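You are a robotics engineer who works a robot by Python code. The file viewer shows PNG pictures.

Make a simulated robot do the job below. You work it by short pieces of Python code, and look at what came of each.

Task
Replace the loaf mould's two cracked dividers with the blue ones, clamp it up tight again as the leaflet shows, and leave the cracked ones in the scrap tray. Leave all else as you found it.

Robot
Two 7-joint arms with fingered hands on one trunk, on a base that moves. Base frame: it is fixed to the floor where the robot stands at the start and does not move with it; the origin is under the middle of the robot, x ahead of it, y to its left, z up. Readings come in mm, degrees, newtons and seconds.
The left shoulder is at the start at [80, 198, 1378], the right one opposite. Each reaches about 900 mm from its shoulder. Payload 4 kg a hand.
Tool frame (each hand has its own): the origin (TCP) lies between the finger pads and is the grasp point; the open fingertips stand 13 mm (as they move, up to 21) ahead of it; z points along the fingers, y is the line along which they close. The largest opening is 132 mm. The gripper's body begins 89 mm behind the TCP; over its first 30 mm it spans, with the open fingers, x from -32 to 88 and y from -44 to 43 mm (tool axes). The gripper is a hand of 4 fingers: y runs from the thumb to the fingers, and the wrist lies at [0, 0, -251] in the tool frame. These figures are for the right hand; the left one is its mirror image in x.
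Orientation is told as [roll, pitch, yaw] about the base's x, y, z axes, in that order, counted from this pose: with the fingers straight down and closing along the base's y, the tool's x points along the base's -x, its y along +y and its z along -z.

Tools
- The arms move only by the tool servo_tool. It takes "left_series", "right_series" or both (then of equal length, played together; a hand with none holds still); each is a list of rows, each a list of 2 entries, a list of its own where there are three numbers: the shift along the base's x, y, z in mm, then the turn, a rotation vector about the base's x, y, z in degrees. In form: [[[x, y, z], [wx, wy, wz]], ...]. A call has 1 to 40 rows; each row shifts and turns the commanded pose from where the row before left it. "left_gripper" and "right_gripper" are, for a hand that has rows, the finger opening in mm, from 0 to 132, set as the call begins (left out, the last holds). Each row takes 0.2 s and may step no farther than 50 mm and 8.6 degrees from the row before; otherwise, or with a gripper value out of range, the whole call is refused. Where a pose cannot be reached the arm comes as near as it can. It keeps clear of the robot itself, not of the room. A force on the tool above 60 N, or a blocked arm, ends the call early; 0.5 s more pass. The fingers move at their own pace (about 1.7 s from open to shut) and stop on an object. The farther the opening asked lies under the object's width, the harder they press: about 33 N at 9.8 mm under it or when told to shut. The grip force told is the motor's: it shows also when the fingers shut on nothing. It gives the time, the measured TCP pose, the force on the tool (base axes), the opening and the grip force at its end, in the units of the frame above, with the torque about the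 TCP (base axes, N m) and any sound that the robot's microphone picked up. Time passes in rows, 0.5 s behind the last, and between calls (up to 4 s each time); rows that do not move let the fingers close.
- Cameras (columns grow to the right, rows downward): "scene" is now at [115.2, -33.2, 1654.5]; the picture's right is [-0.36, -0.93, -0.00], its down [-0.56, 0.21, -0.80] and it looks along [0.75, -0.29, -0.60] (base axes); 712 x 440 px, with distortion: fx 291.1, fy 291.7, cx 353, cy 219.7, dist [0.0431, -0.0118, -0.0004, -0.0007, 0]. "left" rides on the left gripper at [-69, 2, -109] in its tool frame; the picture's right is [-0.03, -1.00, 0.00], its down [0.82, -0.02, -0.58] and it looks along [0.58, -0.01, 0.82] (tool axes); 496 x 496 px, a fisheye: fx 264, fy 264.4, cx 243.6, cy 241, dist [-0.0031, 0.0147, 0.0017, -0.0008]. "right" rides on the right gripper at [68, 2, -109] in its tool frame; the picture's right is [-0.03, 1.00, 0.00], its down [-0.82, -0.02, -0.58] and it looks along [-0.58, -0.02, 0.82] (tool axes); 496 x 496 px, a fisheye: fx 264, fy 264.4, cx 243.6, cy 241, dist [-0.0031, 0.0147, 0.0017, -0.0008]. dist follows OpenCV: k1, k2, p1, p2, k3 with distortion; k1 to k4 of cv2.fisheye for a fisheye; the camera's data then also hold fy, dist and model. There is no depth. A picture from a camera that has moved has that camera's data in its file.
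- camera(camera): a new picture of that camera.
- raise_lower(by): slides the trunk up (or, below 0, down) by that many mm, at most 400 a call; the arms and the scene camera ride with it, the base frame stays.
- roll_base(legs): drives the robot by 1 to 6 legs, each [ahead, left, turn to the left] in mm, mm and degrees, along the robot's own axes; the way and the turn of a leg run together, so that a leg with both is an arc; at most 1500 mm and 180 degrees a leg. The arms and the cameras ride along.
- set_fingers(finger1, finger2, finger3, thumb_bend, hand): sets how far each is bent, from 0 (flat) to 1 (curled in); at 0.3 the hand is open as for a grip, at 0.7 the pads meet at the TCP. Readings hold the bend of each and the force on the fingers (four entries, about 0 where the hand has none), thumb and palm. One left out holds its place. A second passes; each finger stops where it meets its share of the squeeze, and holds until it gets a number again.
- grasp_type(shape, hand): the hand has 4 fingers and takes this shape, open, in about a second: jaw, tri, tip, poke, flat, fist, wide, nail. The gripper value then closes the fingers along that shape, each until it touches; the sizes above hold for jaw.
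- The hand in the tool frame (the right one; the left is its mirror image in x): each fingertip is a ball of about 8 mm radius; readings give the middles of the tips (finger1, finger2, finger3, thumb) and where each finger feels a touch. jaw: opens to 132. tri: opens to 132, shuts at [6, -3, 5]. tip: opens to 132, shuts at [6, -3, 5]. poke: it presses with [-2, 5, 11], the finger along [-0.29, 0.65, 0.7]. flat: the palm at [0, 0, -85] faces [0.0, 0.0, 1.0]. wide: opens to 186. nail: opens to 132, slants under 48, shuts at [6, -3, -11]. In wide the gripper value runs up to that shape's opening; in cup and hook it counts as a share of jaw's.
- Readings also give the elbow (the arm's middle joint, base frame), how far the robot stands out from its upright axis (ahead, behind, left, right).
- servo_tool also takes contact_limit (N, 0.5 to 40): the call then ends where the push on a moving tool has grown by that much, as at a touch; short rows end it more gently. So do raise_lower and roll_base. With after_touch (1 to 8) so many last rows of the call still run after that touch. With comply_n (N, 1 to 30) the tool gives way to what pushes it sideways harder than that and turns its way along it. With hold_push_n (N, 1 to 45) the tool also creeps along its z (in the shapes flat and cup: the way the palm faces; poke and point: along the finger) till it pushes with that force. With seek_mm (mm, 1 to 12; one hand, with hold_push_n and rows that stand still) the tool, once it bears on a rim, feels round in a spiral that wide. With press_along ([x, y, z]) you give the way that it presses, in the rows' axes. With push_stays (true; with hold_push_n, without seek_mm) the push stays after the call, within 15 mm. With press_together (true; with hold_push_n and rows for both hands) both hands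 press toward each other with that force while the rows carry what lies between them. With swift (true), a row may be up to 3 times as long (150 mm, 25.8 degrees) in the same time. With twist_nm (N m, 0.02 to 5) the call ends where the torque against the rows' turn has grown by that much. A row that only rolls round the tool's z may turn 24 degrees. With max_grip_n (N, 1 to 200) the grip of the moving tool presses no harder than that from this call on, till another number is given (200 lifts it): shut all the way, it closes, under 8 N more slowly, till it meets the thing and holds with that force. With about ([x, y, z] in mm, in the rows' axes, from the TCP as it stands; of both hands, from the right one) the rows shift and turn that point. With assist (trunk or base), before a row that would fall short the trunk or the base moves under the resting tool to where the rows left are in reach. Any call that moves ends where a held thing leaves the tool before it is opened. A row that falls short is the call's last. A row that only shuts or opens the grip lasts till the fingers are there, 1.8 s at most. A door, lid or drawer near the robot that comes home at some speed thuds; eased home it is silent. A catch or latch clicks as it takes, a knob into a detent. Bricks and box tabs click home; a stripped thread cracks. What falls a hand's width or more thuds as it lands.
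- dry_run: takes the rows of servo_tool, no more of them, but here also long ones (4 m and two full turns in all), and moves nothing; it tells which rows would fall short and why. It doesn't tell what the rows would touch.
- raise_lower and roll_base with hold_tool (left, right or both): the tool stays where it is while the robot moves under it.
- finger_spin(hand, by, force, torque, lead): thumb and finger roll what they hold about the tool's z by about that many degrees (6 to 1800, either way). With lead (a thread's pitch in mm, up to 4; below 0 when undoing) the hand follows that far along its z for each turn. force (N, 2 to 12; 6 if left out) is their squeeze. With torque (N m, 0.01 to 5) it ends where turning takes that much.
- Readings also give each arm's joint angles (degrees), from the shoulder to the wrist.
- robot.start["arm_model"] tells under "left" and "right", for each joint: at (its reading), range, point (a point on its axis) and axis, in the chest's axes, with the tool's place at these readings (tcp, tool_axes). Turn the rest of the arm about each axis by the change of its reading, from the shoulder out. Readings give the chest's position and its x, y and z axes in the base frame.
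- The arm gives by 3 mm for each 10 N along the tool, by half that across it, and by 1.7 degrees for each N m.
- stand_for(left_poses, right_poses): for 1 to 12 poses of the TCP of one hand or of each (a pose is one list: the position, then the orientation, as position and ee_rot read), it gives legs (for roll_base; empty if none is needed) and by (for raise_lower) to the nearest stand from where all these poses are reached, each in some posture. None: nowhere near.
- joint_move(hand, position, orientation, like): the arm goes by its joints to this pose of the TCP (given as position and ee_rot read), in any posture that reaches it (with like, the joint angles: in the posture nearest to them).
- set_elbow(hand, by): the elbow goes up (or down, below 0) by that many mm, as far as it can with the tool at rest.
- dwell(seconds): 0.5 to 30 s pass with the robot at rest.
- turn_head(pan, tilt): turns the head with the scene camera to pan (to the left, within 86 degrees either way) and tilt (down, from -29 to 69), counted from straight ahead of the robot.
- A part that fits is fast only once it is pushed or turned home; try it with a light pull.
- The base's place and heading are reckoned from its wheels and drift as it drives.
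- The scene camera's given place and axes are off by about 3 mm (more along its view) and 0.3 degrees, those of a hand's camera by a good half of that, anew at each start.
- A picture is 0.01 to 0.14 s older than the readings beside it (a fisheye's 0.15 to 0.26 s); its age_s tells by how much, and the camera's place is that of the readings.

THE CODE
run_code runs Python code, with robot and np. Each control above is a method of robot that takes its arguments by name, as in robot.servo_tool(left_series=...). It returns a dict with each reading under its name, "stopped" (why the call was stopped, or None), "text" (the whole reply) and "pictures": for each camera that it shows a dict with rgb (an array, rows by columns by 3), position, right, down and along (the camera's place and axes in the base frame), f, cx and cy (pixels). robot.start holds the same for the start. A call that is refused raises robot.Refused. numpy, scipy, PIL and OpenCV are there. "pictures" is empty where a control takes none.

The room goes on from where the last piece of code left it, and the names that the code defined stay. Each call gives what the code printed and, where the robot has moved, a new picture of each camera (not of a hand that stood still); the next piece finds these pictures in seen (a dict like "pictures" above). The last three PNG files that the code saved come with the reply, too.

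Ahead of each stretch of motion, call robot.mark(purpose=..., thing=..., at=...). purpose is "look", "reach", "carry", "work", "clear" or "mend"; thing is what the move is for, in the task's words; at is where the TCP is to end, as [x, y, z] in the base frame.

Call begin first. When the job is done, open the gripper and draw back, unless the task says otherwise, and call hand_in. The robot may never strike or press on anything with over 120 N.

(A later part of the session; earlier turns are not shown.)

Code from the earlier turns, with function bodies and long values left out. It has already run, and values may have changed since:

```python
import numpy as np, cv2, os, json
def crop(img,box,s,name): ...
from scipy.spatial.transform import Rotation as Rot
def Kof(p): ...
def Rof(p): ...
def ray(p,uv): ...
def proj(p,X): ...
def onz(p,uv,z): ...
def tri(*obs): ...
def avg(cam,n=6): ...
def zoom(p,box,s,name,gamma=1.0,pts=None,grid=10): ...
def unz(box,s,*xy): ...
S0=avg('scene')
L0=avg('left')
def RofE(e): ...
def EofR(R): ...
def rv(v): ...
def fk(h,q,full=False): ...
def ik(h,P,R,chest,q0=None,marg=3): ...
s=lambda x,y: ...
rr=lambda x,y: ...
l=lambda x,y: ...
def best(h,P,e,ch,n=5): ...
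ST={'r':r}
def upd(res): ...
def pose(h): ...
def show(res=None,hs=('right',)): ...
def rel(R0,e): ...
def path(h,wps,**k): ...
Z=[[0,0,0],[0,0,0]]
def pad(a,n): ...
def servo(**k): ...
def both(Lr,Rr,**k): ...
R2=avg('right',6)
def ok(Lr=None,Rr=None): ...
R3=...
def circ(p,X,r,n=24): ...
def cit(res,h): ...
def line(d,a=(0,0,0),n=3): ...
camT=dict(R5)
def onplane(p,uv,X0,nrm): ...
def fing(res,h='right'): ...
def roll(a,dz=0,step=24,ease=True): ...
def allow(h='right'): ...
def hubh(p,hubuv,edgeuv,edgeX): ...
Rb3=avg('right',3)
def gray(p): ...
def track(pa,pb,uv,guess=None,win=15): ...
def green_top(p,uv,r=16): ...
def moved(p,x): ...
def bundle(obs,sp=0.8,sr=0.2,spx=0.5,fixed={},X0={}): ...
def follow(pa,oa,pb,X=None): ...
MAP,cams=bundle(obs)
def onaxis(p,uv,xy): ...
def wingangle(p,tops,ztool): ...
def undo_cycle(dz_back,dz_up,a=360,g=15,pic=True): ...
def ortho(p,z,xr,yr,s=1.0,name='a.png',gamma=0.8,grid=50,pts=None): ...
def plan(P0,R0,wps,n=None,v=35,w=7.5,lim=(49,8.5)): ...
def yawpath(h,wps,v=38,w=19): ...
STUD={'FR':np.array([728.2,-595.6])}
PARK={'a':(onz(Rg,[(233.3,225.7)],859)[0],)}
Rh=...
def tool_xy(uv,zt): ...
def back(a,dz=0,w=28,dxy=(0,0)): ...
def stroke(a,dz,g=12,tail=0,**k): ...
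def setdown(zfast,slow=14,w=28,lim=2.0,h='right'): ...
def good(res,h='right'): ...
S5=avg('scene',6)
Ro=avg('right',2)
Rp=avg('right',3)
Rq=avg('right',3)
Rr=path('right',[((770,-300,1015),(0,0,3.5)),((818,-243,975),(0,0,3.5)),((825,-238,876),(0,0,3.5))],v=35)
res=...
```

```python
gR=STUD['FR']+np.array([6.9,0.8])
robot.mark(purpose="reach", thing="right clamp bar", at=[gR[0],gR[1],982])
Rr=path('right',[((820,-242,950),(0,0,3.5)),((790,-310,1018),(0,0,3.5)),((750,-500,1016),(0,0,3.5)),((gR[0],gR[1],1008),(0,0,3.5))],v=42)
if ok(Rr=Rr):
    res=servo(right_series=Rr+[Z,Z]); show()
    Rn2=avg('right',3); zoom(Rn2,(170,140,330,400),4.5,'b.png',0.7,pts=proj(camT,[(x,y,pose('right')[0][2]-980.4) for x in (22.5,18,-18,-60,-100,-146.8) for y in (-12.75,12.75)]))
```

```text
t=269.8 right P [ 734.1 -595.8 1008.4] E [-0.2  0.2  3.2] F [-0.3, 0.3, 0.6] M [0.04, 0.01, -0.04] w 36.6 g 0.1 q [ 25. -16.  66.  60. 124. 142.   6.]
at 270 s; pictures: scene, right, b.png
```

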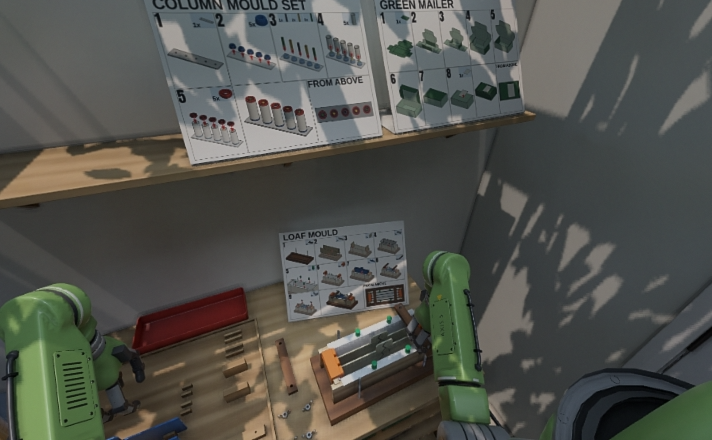

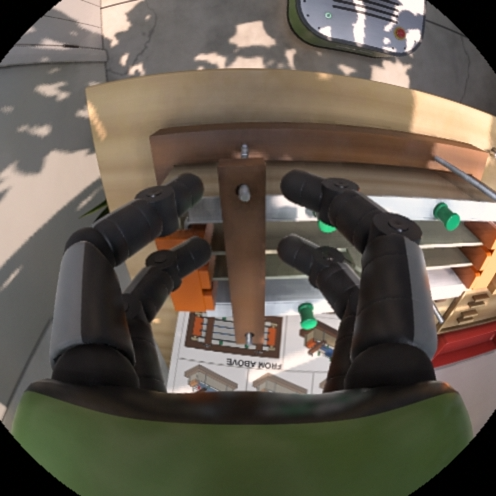

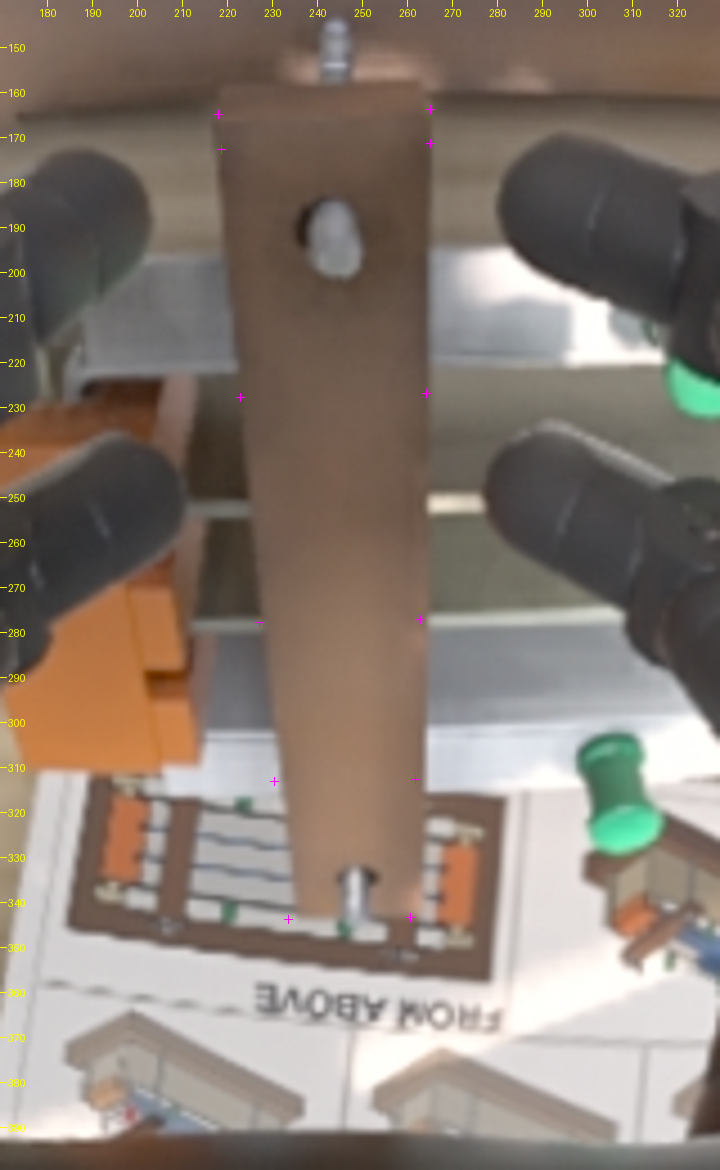

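```python
res=servo(right_series=[[[0.3,0.3,-8],[0,0,0.35]],[[0.3,0.2,-8],[0,0,0.35]]]); show()
dz=981.7-pose('right')[0][2]
res=servo(right_series=[[[0,0,dz/3],[0,0,0]]]*3,contact_limit=2.5); show()
res=servo(right_series=[Z,Z],right_gripper=0,max_grip_n=20); show(); fing(res)
Rp2=avg('right',3); GRIP_R=(pose('right'),Rp2)
zoom(Rp2,(170,140,330,400),4.5,'a.png',0.7)
if min(np.array(res['right_finger forces'])[[0,1,2,4]])>5:
    robot.mark(purpose="carry", thing="right clamp bar", at=[660,-705,1020])
    res=servo(right_series=[[[0,0,5],[0,0,0]]]*6,contact_limit=7); show(); fing(res)
    Rq2=avg('right',3); zoom(Rq2,(170,140,330,400),4.5,'b.png',0.7); LIFT_R=(pose('right'),Rq2)
```

```text
t=270.6 right P [ 734.8 -594.1  991.1] E [-0.3  0.   4.2] F [0.9, -1.1, 0.0] M [0.02, 0.02, 0.01] w 36.6 g 0.1 q [ 25. -15.  63.  62. 126. 140.   7.] 
t=271.7 right P [ 735.1 -593.3  982.8] E [-0.3  0.   4.2] F [-1.0, 0.2, 0.2] M [-0.01, -0.03, 0.02] w 36.6 g 0.1 q [ 25. -15.  61.  62. 127. 138.   8.] 
t=272.9 right P [ 735.5 -595.1  983.4] E [-0.3  0.1  4.2] F [-0.1, 0.3, 0.2] M [0.02, 0.02, -0.04] w 24.0 g 19.9 q [ 25. -15.  61.  62. 127. 138.   8.] 
 tips [[18.1, 17.8, 5.0], [-17.7, 17.1, 4.0], [-17.9, -19.7, 3.3], [18.0, -17.4, 3.7]] ff [16.7, 15.1, 15.9, 0.0, 16.3, 0.0] touch [[17.6, 12.9, 4.5], [-17.3, 11.4, 4.7], [-17.6, -13.3, 4.2], [18.2, -13.9, 4.6]]
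t=274.6 right P [ 735.6 -594.  1013.1] E [-0.3  0.   4.2] F [-0.1, -0.9, -0.5] M [-0.01, 0.04, -0.02] w 24.0 g 19.9 q [ 25. -16.  67.  60. 123. 144.   3.] 
 tips [[18.1, 17.8, 5.0], [-17.7, 17.1, 4.0], [-17.7, -18.0, 4.2], [18.0, -17.4, 3.7]] ff [17.7, 17.0, 17.0, 0.0, 17.8, 0.1] touch [[18.3, 13.0, 5.6], [-17.9, 11.7, 4.3], [-17.9, -14.0, 3.6], [17.5, -13.3, 3.8]]
at 275 s; pictures: scene, right, a.png, b.png
```

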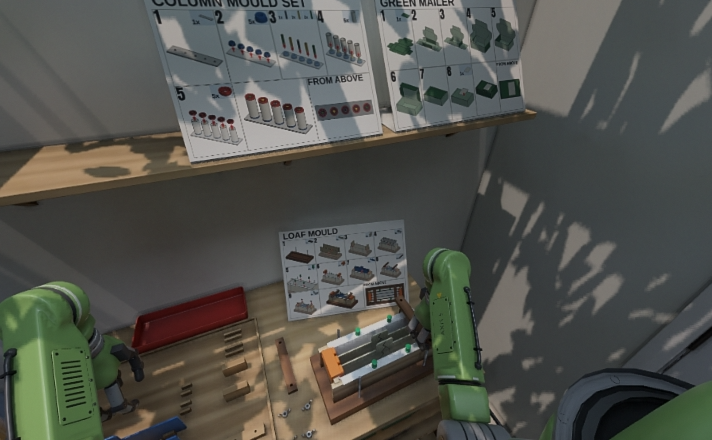

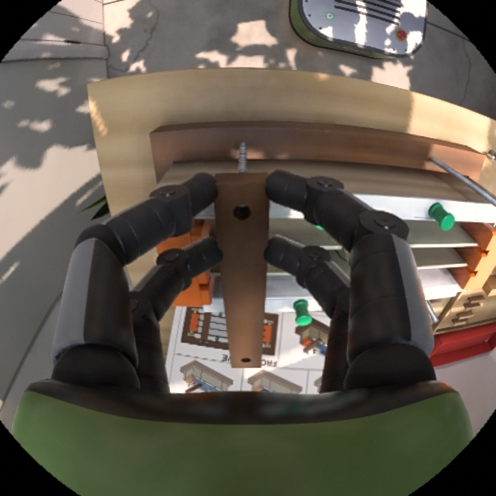

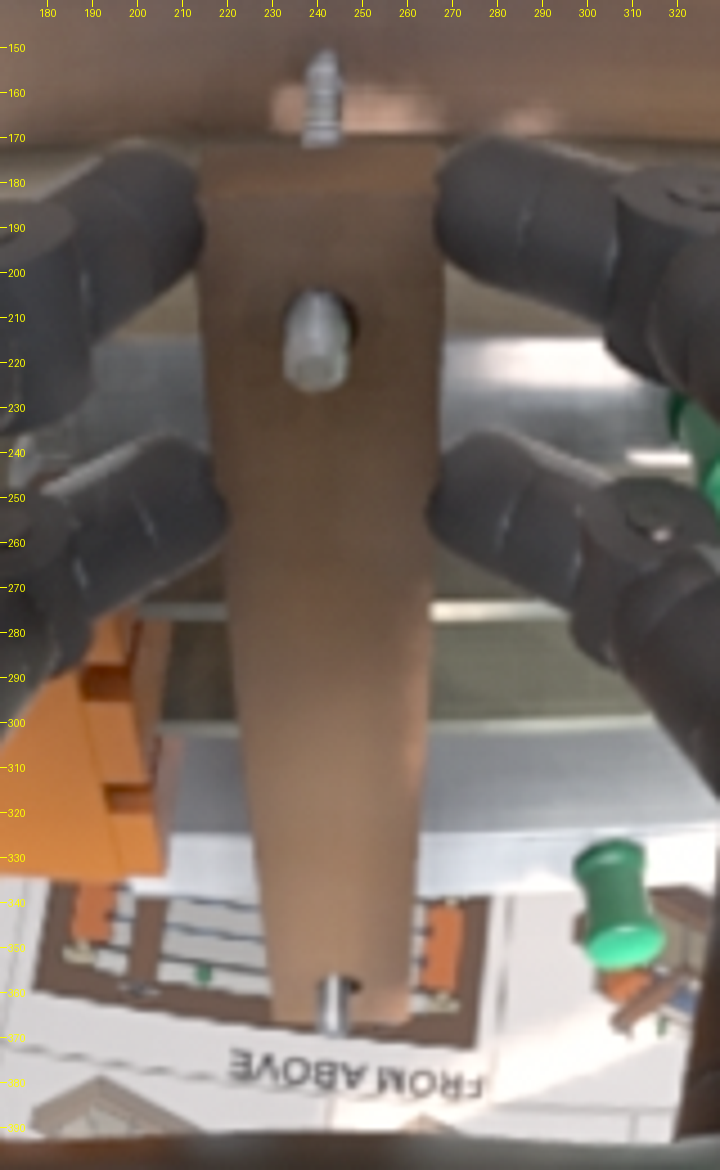

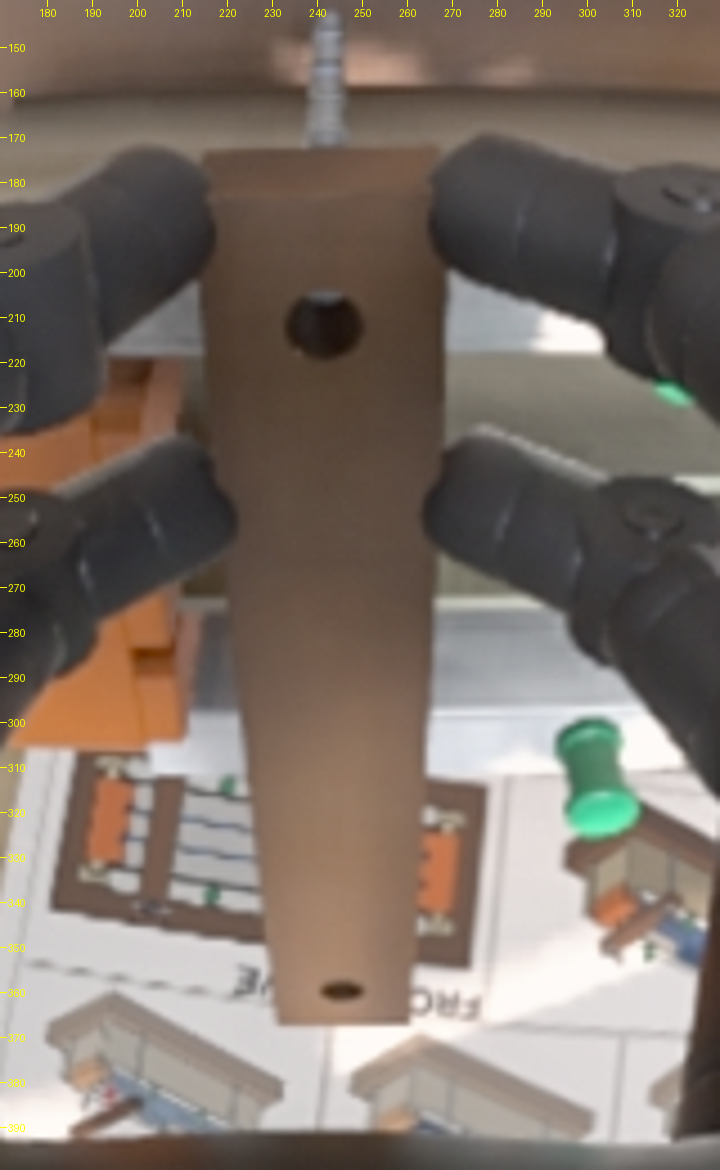

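```python
zoom(Rb3,(0,20,250,220),4.5,'a.png',0.9)
L4=avg('left',6); print(L4['position'])
zoom(L4,(160,0,300,200),6,'b.png',0.8)
zoom(Rh,(40,0,230,170),6,'c.png',0.9)
```

```text
[ 814.5  129.8 1192.9]
at 275 s; pictures: a.png, b.png, c.png
```

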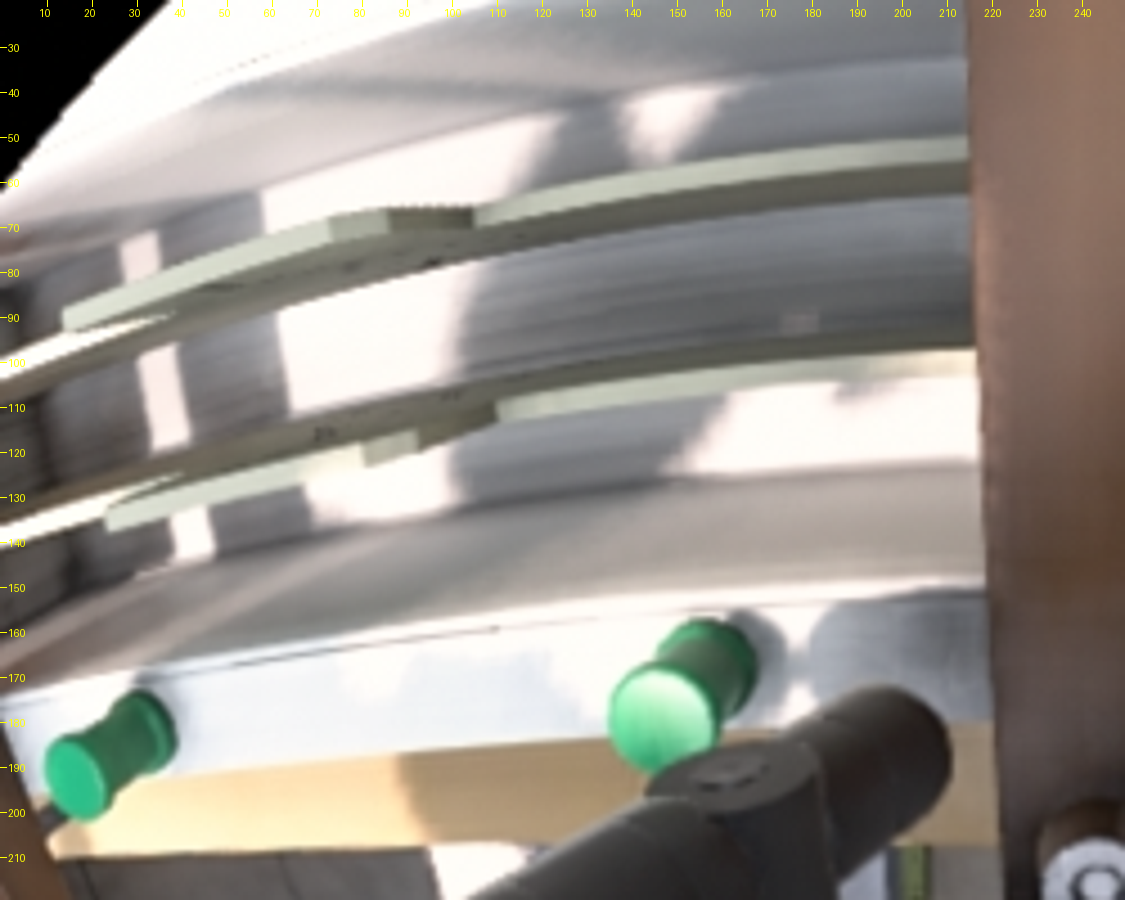

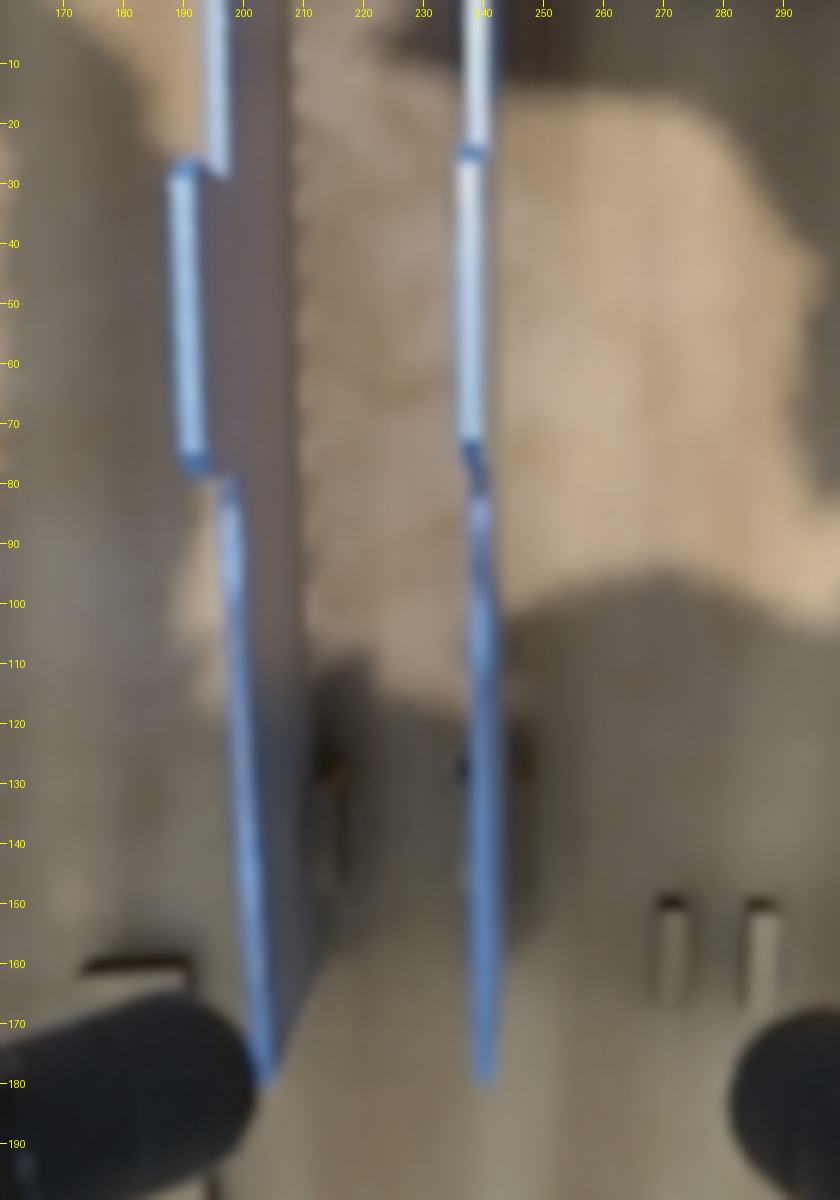

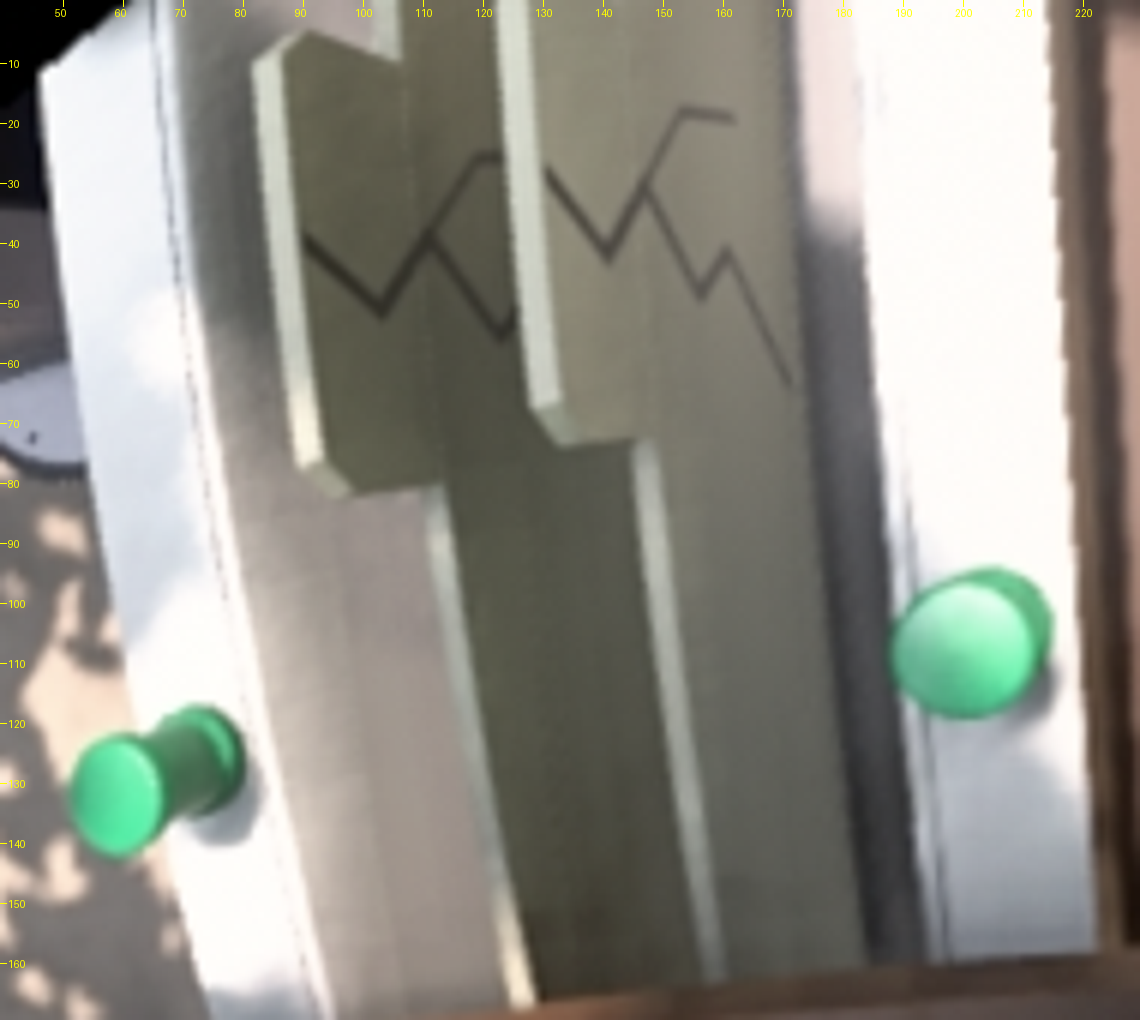

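```python
a=lambda x,y:(Rb3,unz((0,20),4.5,(x,y))[0]); c=lambda x,y:(Rh,unz((40,0),6,(x,y))[0]); e=lambda x,y:(R3,unz((250,0),4.5,(x,y))[0])
print('front tab top right',tri(a(363,455),c(309,463),e(411,272)))
print('rear tab top right',tri(a(330,228),c(545,402),e(602,300)))
print('front tab root right',tri(a(497,410),c(436,485),e(350,309)))
print('rear tab root right',tri(a(475,215),c(645,440),e(514,329)))
print('front tab top left',tri(a(106,520),c(265,64)))
print('front tab root left',tri(a(165,478),c(390,60)))
print('divider ends right',onz(cams[3],[(310.3,54.3),(307.7,101.8)],966))
print('slots right',onz(cams[3],[(310,44),(310,60.5),(308,96),(307,112.5),(318,52),(315,104)],979.3))
# blue
b=lambda x,y:(L4,unz((160,0),6,(x,y))[0])
print('front blue right top end',tri(b(268,1088),(L0,(201,9.3))),'bottom',tri(b(335,950),(L0,(209.5,21))))
print('front blue tab right',tri(b(192,455),(L0,(80.5,26.5))),'left',tri(b(181,175),(L0,(45,40))))
print('front blue left top end',onz(S0,[(160.5,326.3)],925), onz(S0,[(162,315)],925),'bottom',onz(S0,[(169.5,339)],853))
print('rear',onz(L4,[b(486,1085)[1],b(478,20)[1]],925),onz(L4,[b(469,440)[1],b(469,160)[1]],947))
```

```text
front tab top right (array([ 779.3, -511.7,  991.3]), [4.0, 2.7, 1.7])
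rear tab top right (array([ 805.3, -510.3,  991.3]), [4.4, 3.1, 1.6])
front tab root right (array([ 779.7, -515.9,  964.9]), [3.9, 2.6, 1.5])
rear tab root right (array([ 805.4, -514.6,  964.5]), [4.4, 3.1, 1.6])
front tab top left (array([ 780.5, -473.8,  997.6]), [3.0, 3.0])
front tab root left (array([ 783.1, -470.3,  980. ]), [1.7, 1.7])
divider ends right [[ 811.65 -625.88  966.  ]
 [ 785.62 -626.91  966.  ]]
slots right [[ 815.21 -622.34  979.3 ]
 [ 807.06 -623.    979.3 ]
 [ 789.43 -623.67  979.3 ]
 [ 781.14 -624.05  979.3 ]
 [ 811.86 -626.44  979.3 ]
 [ 785.9  -627.54  979.3 ]]
front blue right top end (array([774.9,  21.2, 930.5]), [0.5, 0.5]) bottom (array([779.5,  22.8, 853. ]), [0.6, 0.6])
front blue tab right (array([770.7, 131.5, 953.7]), [0.8, 0.8]) left (array([769. , 174.3, 954. ]), [0.2, 0.2])
front blue left top end [[762.82 289.97 925.  ]] [[802.33 290.97 925.  ]] bottom [[769.86 292.05 853.  ]]
rear [[814.24  19.66 925.  ]
 [808.81 205.2  925.  ]] [[809.51 133.59 947.  ]
 [808.55 176.83 947.  ]]
at 275 s; pictures: none, as the robot has not moved
```

```python
print(ST['r']['chest position'],ST['r']['left_joint angles'],ST['r']['left_position'],ST['r']['trunk travel left (down, up)'])
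def tiltR(t,yaw): return rv((0,-t,0))@RofE((0,0,yaw))
for cz in (1400,1360,1320,1280):
    ch=np.array([290,-223,cz]); print(cz); q=np.array(ST['r']['left_joint angles'])
    for P,R in [((778,-491,985),RofE((0,0,93.6))),((804,-490,985),RofE((0,0,93.6))),((804,-490,1095),RofE((0,0,93.6))),((900,-200,1095),tiltR(15,92)),((1050,25,1000),tiltR(40,91)),((1120,25,912),tiltR(50,91)),((770,153,949),RofE((0,0,92))),((770,153,1060),RofE((0,0,92)))]:
        q,e=ik('left',P,R,ch,q); print('  ',P,round(e,1),q.round())
    for P in [(690,-720,1010),(720,-720,1020)]:
        q,e=ik('right',P,RofE((0,0,4)),ch,ST['r']['right_joint angles']); print('   R',P,round(e,1),q.round())
```

```text
[289.4, -223.0, 1427.6] [11.1, -2.0, 73.3, 43.9, 115.0, 154.0, -76.2] [815.5, 60.7, 1084.5] [-833.0, 7.0]
1400
   (778, -491, 985) 0.0 [-49.  65.  -0.  22. 147. 104.  19.]
   (804, -490, 985) 9.7 [-47.  75. -12.  19. 151.  97.  21.]
   (804, -490, 1095) 0.0 [-47.  73.   8.  14. 141. 116.  12.]
   (900, -200, 1095) 0.0 [-21.  15.  57.  46. 126. 132. -28.]
   (1050, 25, 1000) 1.6 [  5.  40. -12.  78. 161.  79. -27.]
   (1120, 25, 912) 23.3 [  3.  70. -18.   5. 161.   7.  15.]
   (770, 153, 949) 116.9 [ 24.  82. -23.   5. 151.  95. -50.]
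   (770, 153, 1060) 141.0 [ 24.  94. -23.   5. 142. 115. -60.]
   R (690, -720, 1010) 0.0 [ 43.  -7.  69.  49. 123. 144. -14.]
   R (720, -720, 1020) 0.0 [ 40.  -1.  66.  46. 123. 144. -12.]
1360
   (778, -491, 985) 0.0 [-49.  60.   9.  25. 142. 115.  14.]
   (804, -490, 985) 3.0 [-47.  79. -12.  19. 148. 103.  18.]
   (804, -490, 1095) 0.0 [-47.  74.  10.  16. 137. 124.   7.]
   (900, -200, 1095) 0.0 [-21.  18.  62.  43. 122. 138. -33.]
   (1050, 25, 1000) 0.0 [  5.  24.  27.  57. 161.  81. -28.]
   (1120, 25, 912) 31.3 [  1.  50. -12.  46. 161.  40.  -3.]
   (770, 153, 949) 24.9 [ 24.  33. -23. 110. 108. 161. -93.]
   (770, 153, 1060) 102.5 [ 24.  35. -23. 118. 108. 161. -93.]
   R (690, -720, 1010) 0.0 [ 43.  -8.  78.  44. 117. 151. -20.]
   R (720, -720, 1020) 0.0 [ 40.  -1.  75.  39. 118. 150. -17.]
1320
   (778, -491, 985) 0.0 [-49.  59.  14.  27. 137. 124.   9.]
   (804, -490, 985) 0.0 [-47.  74.  -2.  21. 143. 114.  13.]
   (804, -490, 1095) 0.0 [-47.  78.  11.  12. 135. 127.   5.]
   (900, -200, 1095) 0.0 [-21.  20.  71.  32. 120. 140. -34.]
   (1050, 25, 1000) 0.0 [  5.  21.  41.  49. 159.  84. -29.]
   (1120, 25, 912) 27.5 [  2.  48. -12.  58. 161.  52. -10.]
   (770, 153, 949) 0.0 [ 24.  -8.  72.  48. 119. 149. -83.]
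   (770, 153, 1060) 16.4 [ 24.  -2.  92.  28. 108. 161. -93.]
   R (690, -720, 1010) 0.0 [ 43.  -7.  89.  34. 114. 154. -23.]
   R (720, -720, 1020) 0.0 [ 40.   1.  84.  31. 114. 155. -20.]
1280
   (778, -491, 985) 0.0 [-49.  60.  16.  28. 132. 132.   4.]
   (804, -490, 985) 0.0 [-47.  73.   3.  23. 138. 123.   8.]
   (804, -490, 1095) 0.0 [-47.  85.   6.  14. 132. 132.   2.]
   (900, -200, 1095) 0.0 [-21.  25.  75.  26. 117. 144. -37.]
   (1050, 25, 1000) 0.0 [  5.  22.  47.  47. 157.  90. -30.]
   (1120, 25, 912) 21.8 [  3.  48. -12.  65. 161.  61. -16.]
   (770, 153, 949) 0.0 [ 24.  -9.  87.  35. 119. 149. -83.]
   (770, 153, 1060) 38.2 [ 24.  10.  92.  15. 108. 161. -93.]
   R (690, -720, 1010) 8.9 [ 43.  -3.  92.  29. 108. 161. -28.]
   R (720, -720, 1020) 0.0 [ 40.   4.  92.  21. 110. 159. -24.]
at 275 s; pictures: none, as the robot has not moved
```

```python
def ikb(h,P,R,base,cz,q0,n=4):
    Rb_=rv((0,0,base[2])); ch=np.array([base[0],base[1],cz])+Rb_@np.array([6.,1,0])
    Pl=Rb_.T@(np.array(P,float)-ch); best_=None; rng=np.random.default_rng(1)
    for i in range(n):
        qq=np.array(q0,float) if i==0 else np.array([q0[0],rng.uniform(-20,60),rng.uniform(20,85),rng.uniform(20,70),rng.uniform(110,150),rng.uniform(60,150),q0[6]])
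        q,e=ik(h,Pl,Rb_.T@R,np.zeros(3),qq,marg=4)
        if best_ is None or e<best_[1]-.3: best_=(q,e)
        if e<0.3: break
    return best_
T=[((778,-491,985),RofE((0,0,93.6))),((804,-490,985),RofE((0,0,93.6))),((804,-490,1095),RofE((0,0,93.6))),((860,-200,1095),RofE((0,0,92))),((1070,25,990),tiltR(45,91)),((1122,25,912),tiltR(50,91)),((770,153,949),RofE((0,0,92))),((790,130,1010),RofE((0,0,92))),((850,0,1085),RofE((0,0,92)))]
for base,cz in [((283,-225,-18),1420),((283,-225,-18),1370),((300,-225,-22),1400),((335,-270,0),1400),((283,-225,-28),1400)]:
    print(base,cz); q=np.array([-30,40,30,40,130,130,0.])
    for P,R in T:
        q,e=ikb('left',P,R,base,cz,q); print('  ',P,round(e,1),q.round())
```

```text
(283, -225, -18) 1420
   (778, -491, 985) 0.0 [-33.  33.  24.  43. 136. 125.  10.]
   (804, -490, 985) 0.0 [-30.  38.  20.  39. 139. 121.  11.]
   (804, -490, 1095) 0.0 [-30.  37.  39.  32. 126. 140.  -2.]
   (860, -200, 1095) 0.0 [  0.  -3.  83.  33. 119. 149. -41.]
   (1070, 25, 990) 25.1 [ 25.  31. -12.  88. 160.  74. -25.]
   (1122, 25, 912) 40.4 [ 23.  29.  31.   6. 160.  18.   8.]
   (770, 153, 949) 0.0 [ 50. -24.  91.  23. 144. 110. -65.]
   (790, 130, 1010) 0.0 [ 46. -22.  91.  32. 135. 126. -70.]
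   (850, 0, 1085) 0.0 [ 26. -13.  91.  34. 121. 146. -65.]
(283, -225, -18) 1370
   (778, -491, 985) 0.0 [-33.  32.  32.  43. 129. 135.   4.]
   (804, -490, 985) 0.0 [-30.  37.  27.  40. 132. 131.   4.]
   (804, -490, 1095) 0.0 [-30.  40.  42.  31. 118. 151. -10.]
   (860, -200, 1095) 0.0 [  0.   1.  91.  25. 111. 158. -49.]
   (1070, 25, 990) 13.7 [ 27.  32. -12.  93. 160.  83. -31.]
   (1122, 25, 912) 41.3 [ 23.  37. -12.  69. 160.  52. -11.]
   (770, 153, 949) 0.0 [ 50. -10.  55.  69. 117. 151. -92.]
   (790, 130, 1010) 0.0 [ 45. -13.  74.  57. 109. 160. -96.]
   (850, 0, 1085) 10.7 [ 26.  -8.  91.  35. 109. 160. -77.]
(300, -225, -22) 1400
   (778, -491, 985) 0.0 [-30.  24.  33.  49. 130. 135.   6.]
   (804, -490, 985) 0.0 [-28.  29.  30.  46. 132. 131.   6.]
   (804, -490, 1095) 0.0 [-28.  29.  50.  35. 118. 150.  -9.]
   (860, -200, 1095) 0.0 [  4. -11.  91.  37. 110. 159. -50.]
   (1070, 25, 990) 21.0 [ 32.  27. -12.  97. 160.  81. -31.]
   (1122, 25, 912) 46.2 [ 27.  32. -12.  71. 160.  50. -10.]
   (770, 153, 949) 0.0 [ 57.  -8.  39.  83. 117. 151. -96.]
   (790, 130, 1010) 0.0 [ 53. -16.  64.  68. 109. 160. -99.]
   (850, 0, 1085) 4.4 [ 32. -19.  91.  45. 109. 160. -79.]
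(335, -270, 0) 1400
   (778, -491, 985) 0.0 [-49.  31.  28.  44. 133. 130.   6.]
   (804, -490, 985) 0.0 [-47.  37.  24.  40. 136. 126.   7.]
   (804, -490, 1095) 0.0 [-47.  37.  43.  31. 123. 144.  -6.]
   (860, -200, 1095) 0.0 [-16.  -1.  87.  28. 117. 151. -44.]
   (1070, 25, 990) 24.0 [  8.  33. -12.  88. 160.  78. -28.]
   (1122, 25, 912) 44.7 [  5.  28.  35.   6. 160.  22.   6.]
   (770, 153, 949) 0.0 [ 32. -21.  91.  23. 142. 114. -68.]
   (790, 130, 1010) 0.0 [ 28. -19.  91.  31. 133. 130. -74.]
   (850, 0, 1085) 0.0 [  9.  -9.  91.  32. 117. 151. -70.]
(283, -225, -28) 1400
   (778, -491, 985) 0.0 [-23.  20.  36.  51. 128. 137.   3.]
   (804, -490, 985) 0.0 [-21.  25.  33.  48. 130. 134.   3.]
   (804, -490, 1095) 0.0 [-21.  25.  55.  34. 117. 152. -11.]
   (860, -200, 1095) 0.4 [ 13. -12.  91.  38. 109. 160. -53.]
   (1070, 25, 990) 25.7 [ 39.  28. -12.  96. 160.  82. -32.]
   (1122, 25, 912) 51.4 [ 35.  33. -12.  70. 160.  49. -11.]
   (770, 153, 949) 0.0 [ 65.  -4.  37.  82. 117. 151. -98.]
   (790, 130, 1010) 0.0 [  61.  -12.   62.   67.  109.  160. -101.]
   (850, 0, 1085) 2.0 [ 40. -17.  91.  43. 109. 160. -81.]
at 275 s; pictures: none, as the robot has not moved
```

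```python
for base in [(290,-225,-18)]:
  for cz in (1260,1300,1340):
    print(base,cz)
    for tl in (35,42,50):
        P=(1192-90*np.sin(np.radians(tl)),25,855+90*np.cos(np.radians(tl)))
        q,e=ikb('left',P,tiltR(tl,91),base,cz,np.array([20,30,30,50,150,80,-20.])); print('  ',tl,np.round(P),round(e,1),q.round())
    for P,R in T[:3]+[((900,-200,1095),tiltR(15,92)),((1000,-50,1060),tiltR(30,92))]:
        q,e=ikb('left',P,R,base,cz,np.array([-30,40,30,40,130,130,0.])); print('  ',P,round(e,1),q.round())
zoom(L4,(390,50,496,300),4,'a.png',0.8)
zoom(S5,(120,275,260,365),8,'b.png',0.7)
zoom(Rq2['rgb'],(0,60,160,300),4,'c.png',0.8)
```

```text
(290, -225, -18) 1260
   35 [1140.   25.  929.] 0.0 [ 27.  39.  22.  46. 160.  86. -33.]
   42 [1132.   25.  922.] 6.0 [ 27.  46. -12.  79. 160.  85. -32.]
   50 [1123.   25.  913.] 22.1 [ 25.  39. -12.  87. 160.  77. -26.]
   (778, -491, 985) 0.0 [-33.  32.  55.  26. 118. 150.  -8.]
   (804, -490, 985) 0.0 [-31.  38.  48.  27. 120. 148.  -8.]
   (804, -490, 1095) 0.0 [-31.  52.  58.   6. 113. 156. -14.]
   (900, -200, 1095) 10.7 [ -1.   7.  91.  34. 104. 160. -53.]
   (1000, -50, 1060) 0.0 [ 19.  16.  52.  70. 127. 140. -53.]
(290, -225, -18) 1300
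   35 [1140.   25.  929.] 3.8 [ 26.  52. -12.  65. 160.  84. -31.]
   42 [1132.   25.  922.] 15.4 [ 26.  44. -12.  76. 160.  79. -28.]
   50 [1123.   25.  913.] 29.9 [ 24.  37. -12.  83. 160.  70. -22.]
   (778, -491, 985) 0.0 [-33.  30.  47.  35. 121. 147.  -5.]
   (804, -490, 985) 0.0 [-31.  36.  40.  34. 123. 144.  -4.]
   (804, -490, 1095) 0.0 [-31.  45.  57.  12. 116. 152. -11.]
   (900, -200, 1095) 0.0 [ -1.   0.  91.  38. 110. 154. -47.]
   (1000, -50, 1060) 0.0 [ 19.  10.  54.  69. 134. 130. -46.]
(290, -225, -18) 1340
   35 [1140.   25.  929.] 14.0 [ 25.  50. -12.  61. 160.  77. -28.]
   42 [1132.   25.  922.] 24.4 [ 25.  43. -12.  71. 160.  72. -24.]
   50 [1123.   25.  913.] 36.7 [ 23.  36. -12.  77. 160.  61. -17.]
   (778, -491, 985) 0.0 [-33.  30.  38.  41. 125. 142.  -0.]
   (804, -490, 985) 0.0 [-31.  36.  33.  39. 128. 138.   0.]
   (804, -490, 1095) 0.0 [-31.  40.  52.  21. 118. 150. -10.]
   (900, -200, 1095) 0.0 [ -1.  -3.  83.  47. 113. 150. -43.]
   (1000, -50, 1060) 0.0 [ 19.   4.  58.  64. 140. 119. -39.]
at 275 s; pictures: a.png, b.png, c.png
```

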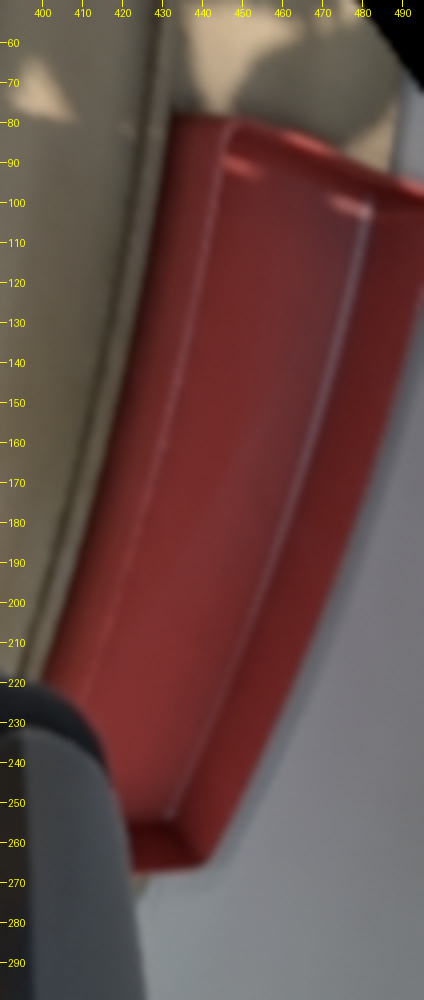

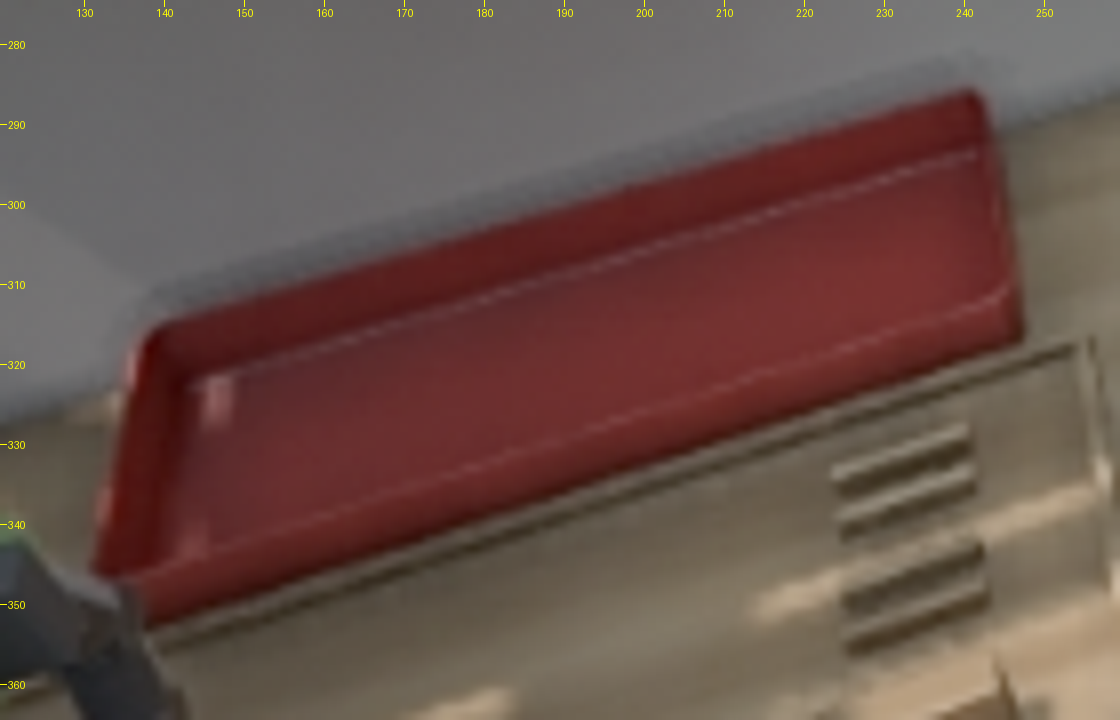

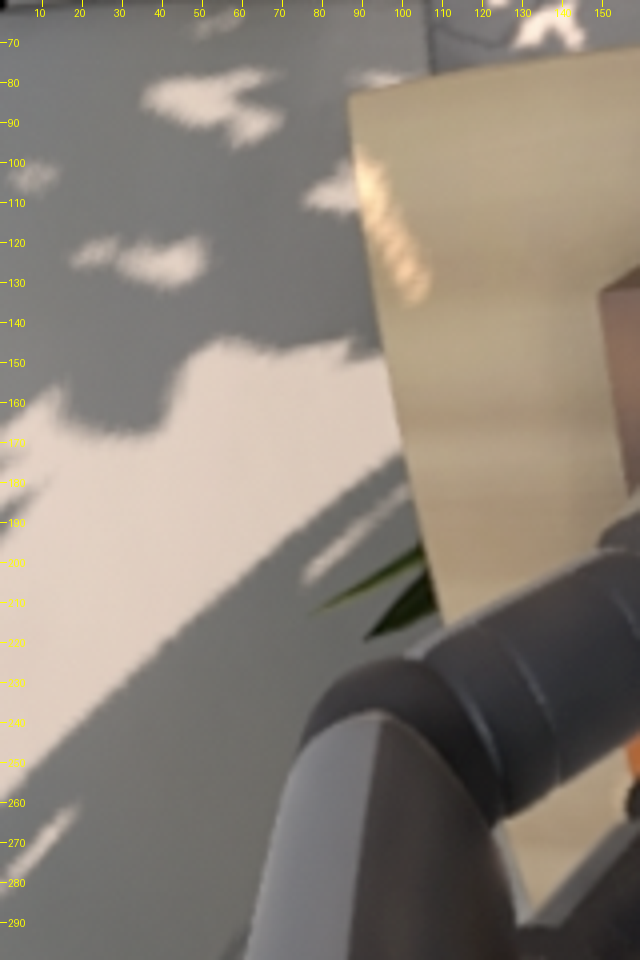

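```python
print('rim far right',tri((L4,(441.5,265)),(S5,(241.5,285.3)),(S0,(287,218.5))))
print('floor far right',tri((L4,(431.5,253.5)),(S5,(241,293.5))))
print('floor far left',tri((L4,(482,102.5)),(S5,(143.5,322.8))))
print('rim near left',tri((L4,(447,79)),(S5,(131,345.5))))
print('floor',onz(L4,[(431.5,253.5),(482,102.5),(460,185)],853),'rim near',onz(L4,[(447,79),(440,120),(430,165),(410,225)],880),'rim far',onz(L4,[(441.5,265),(480,175)],880))
print('leaf',tri((Rq2,(78,212.5)),(R2,(143,313))),tri((Rq2,(90,219)),(R2,(163,309))))
for base,cz in [((290,-225,-18),1200),((290,-225,-18),1260),((283,-300,0),1260),((283,-225,0),1260),((283,-225,-10),1260)]:
    for tl in (40,50):
        out=[]
        for ro in (-10,0,10):
            P=(1190-90*np.sin(np.radians(tl)),25,855+90*np.cos(np.radians(tl)))
            q,e=ikb('left',P,rv((0,-tl,0))@rv((ro,0,0))@RofE((0,0,91)),base,cz,np.array([20,30,30,50,150,80,-20.]),n=2); out.append((ro,round(e,1),int(q[4])))
        print(base,cz,tl,out)
```

```text
rim far right (array([1204.2, -136.7,  883.9]), [1.2, 1.8, 2.7])
floor far right (array([1189.5, -128.2,  860.5]), [0.9, 0.9])
floor far left (array([1171.1,  163.6,  871.8]), [0.6, 0.6])
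rim near left (array([1079.8,  174.3,  887.7]), [3.6, 3.6])
floor [[1196.66 -133.73  853.  ]
 [1190.98  165.33  853.  ]
 [1195.63   16.75  853.  ]] rim near [[1081.65  174.99  880.  ]
 [1083.6   116.1   880.  ]
 [1086.62   48.23  880.  ]
 [1086.92  -55.08  880.  ]] rim far [[1210.97 -141.4   880.  ]
 [1207.08   49.98  880.  ]]
leaf (array([ 794.6, -779.7,  903.8]), [6.6, 6.6]) (array([ 801.7, -759.4,  896.4]), [2.9, 2.9])
(290, -225, -18) 1200 40 [(-10, np.float64(26.5), 159), (0, np.float64(0.0), 159), (10, np.float64(0.0), 146)]
(290, -225, -18) 1200 50 [(-10, np.float64(48.9), 159), (0, np.float64(8.8), 159), (10, np.float64(0.0), 151)]
(290, -225, -18) 1260 40 [(-10, np.float64(42.2), 159), (0, np.float64(1.7), 159), (10, np.float64(0.0), 149)]
(290, -225, -18) 1260 50 [(-10, np.float64(63.5), 159), (0, np.float64(21.8), 159), (10, np.float64(0.0), 153)]
(283, -300, 0) 1260 40 [(-10, np.float64(72.3), 159), (0, np.float64(30.5), 159), (10, np.float64(0.0), 156)]
(283, -300, 0) 1260 50 [(-10, np.float64(86.5), 159), (0, np.float64(42.9), 159), (10, np.float64(0.0), 159)]
(283, -225, 0) 1260 40 [(-10, np.float64(55.0), 159), (0, np.float64(12.0), 159), (10, np.float64(0.0), 150)]
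(283, -225, 0) 1260 50 [(-10, np.float64(66.6), 159), (0, np.float64(21.9), 159), (10, np.float64(0.0), 151)]
(283, -225, -10) 1260 40 [(-10, np.float64(47.4), 159), (0, np.float64(5.5), 159), (10, np.float64(0.0), 149)]
(283, -225, -10) 1260 50 [(-10, np.float64(64.4), 159), (0, np.float64(21.2), 159), (10, np.float64(0.0), 152)]
at 275 s; pictures: none, as the robot has not moved
```

```python
robot.mark(purpose="reach", thing="front cracked divider", at=[778,-491,985])
res=upd(robot.roll_base(legs=[[0,0,-18]],hold_tool='right')); show(hs=('right','left')); print(res['robot x, y, heading'],res['chest position'])
Lr=path('left',[((850,-300,1065),(0,0,85)),((778,-489,1030),(0,0,93.6))],v=38)
Rr=path('right',[((725,-720,1020),(0,0,4.2))],v=25)
if ok(Lr,Rr):
    res=both(Lr+[Z,Z],Rr,left_gripper=11); show(hs=('right','left'))
    La=avg('left',4); zoom(La,(140,0,350,400),3,'a.png',0.8)
```

```text
t=277.6 right P [ 736.8 -592.7 1013. ] E [ 0.1 -0.1  4. ] F [-0.2, 0.3, 0.1] M [0.0, 0.02, 0.0] w 24.0 g 19.9 q [  2.  -0.  57.  54. 125. 141.  11.] 
t=277.6 left P [ 878.8 -113.7 1084.7] E [ 0.   0.2 72.2] F [0.8, -0.2, 0.5] M [0.01, -0.02, 0.01] w 35.1 g 0.1 q [ 11.  -2.  74.  44. 115. 154. -76.] 
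[286.3, -222.7, -17.7] [289.5, -224.3, 1426.6]
t=281.3 right P [ 724.1 -721.4 1019. ] E [ 0.2 -0.1  4.1] F [0.6, -0.6, -0.5] M [0.0, 0.0, -0.01] w 23.9 g 19.5 q [ 16.  13.  49.  45. 130. 135.   2.] 
t=281.3 left P [ 776.6 -489.7 1029.9] E [ 0.  -0.2 93.3] F [0.4, -0.7, 0.7] M [0.03, 0.0, 0.01] w 9.9 g 0.0 q [-33.  32.  27.  47. 130. 134.   4.]
at 281 s; pictures: scene, right, left, a.png
```

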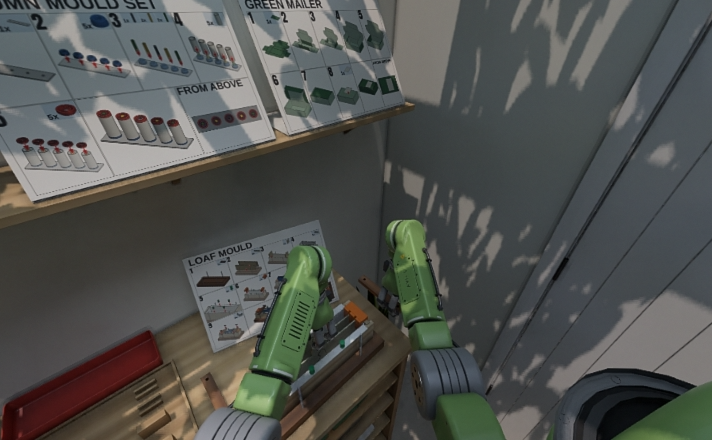

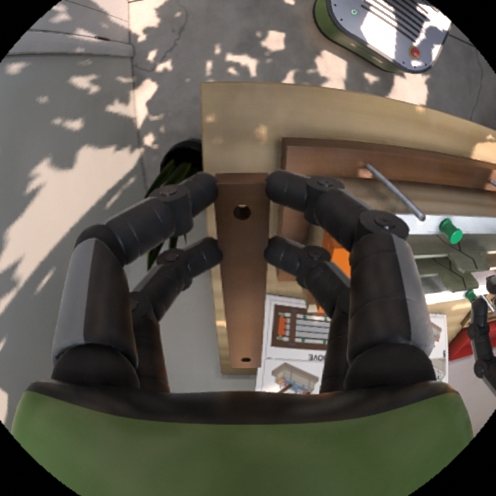

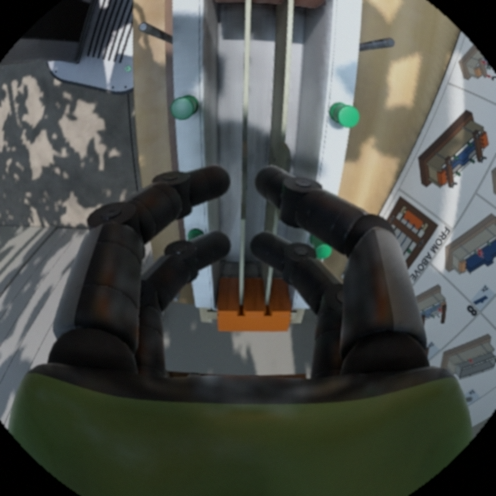

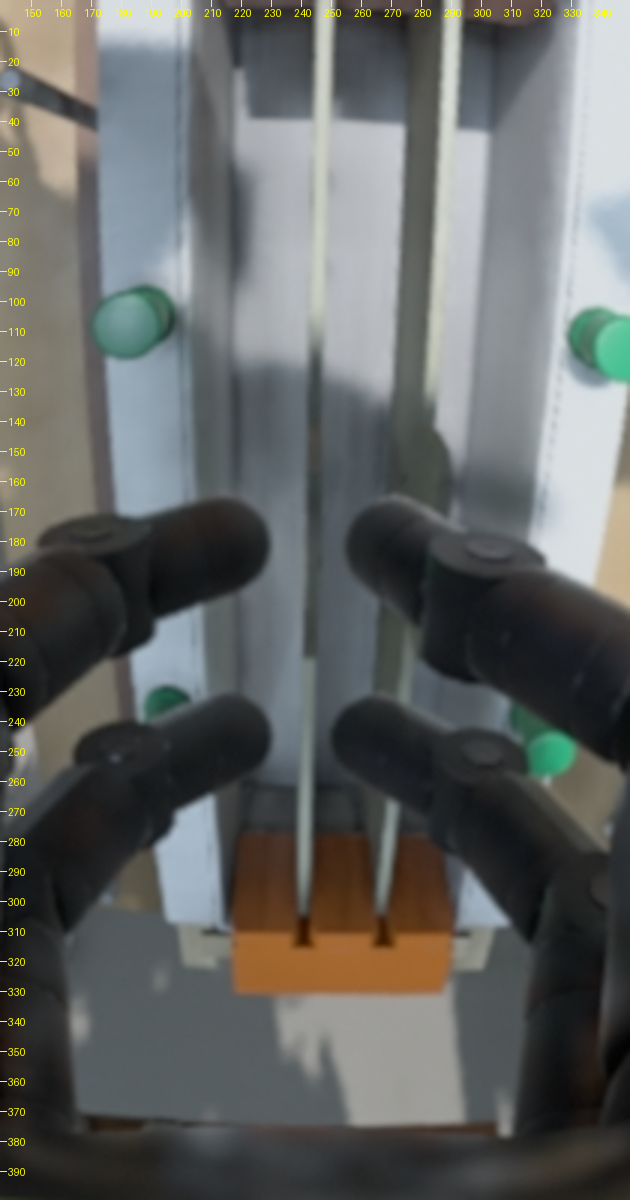

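```python
P,R=pose('left'); print((La['position']-P)@R, Rot.from_matrix(R.T@Rof(La)).as_euler('xyz',degrees=True), ST['r']['left_fingertips'])
CTL=np.array([-69.5,2.2,-108.6]); CRL=Rot.from_euler('xyz',[-35.3,0,-91.5],degrees=True).as_matrix()
camL=dict(La); camL.update(position=CTL,right=CRL[:,0],down=CRL[:,1],along=CRL[:,2])
w=ST['r']['left_width']/2+8.3
tl=np.array([[-18,w,5],[-18,-w,5],[18,w,5],[18,-w,5]]); print(proj(camL,tl))
pts=np.vstack([circ(camL,t,8) for t in tl])
zoom(La,(190,125,300,270),7,'a.png',0.7,pts=pts)
zoom(La,(205,265,300,340),10,'b.png',0.7,grid=5)
zoom(La,(210,0,330,50),9,'c.png',0.6,grid=5)
```

```text
[ -68.29    1.69 -107.56] [-35.28   0.02 -91.56] [[-17.2, 12.2, 4.7], [18.0, 12.7, 5.2], [17.8, -12.9, 4.6], [-18.2, -13.6, 6.4]]
[[217.27 190.22]
 [273.44 191.6 ]
 [219.08 251.14]
 [267.72 252.15]]
at 281 s; pictures: a.png, b.png, c.png
```

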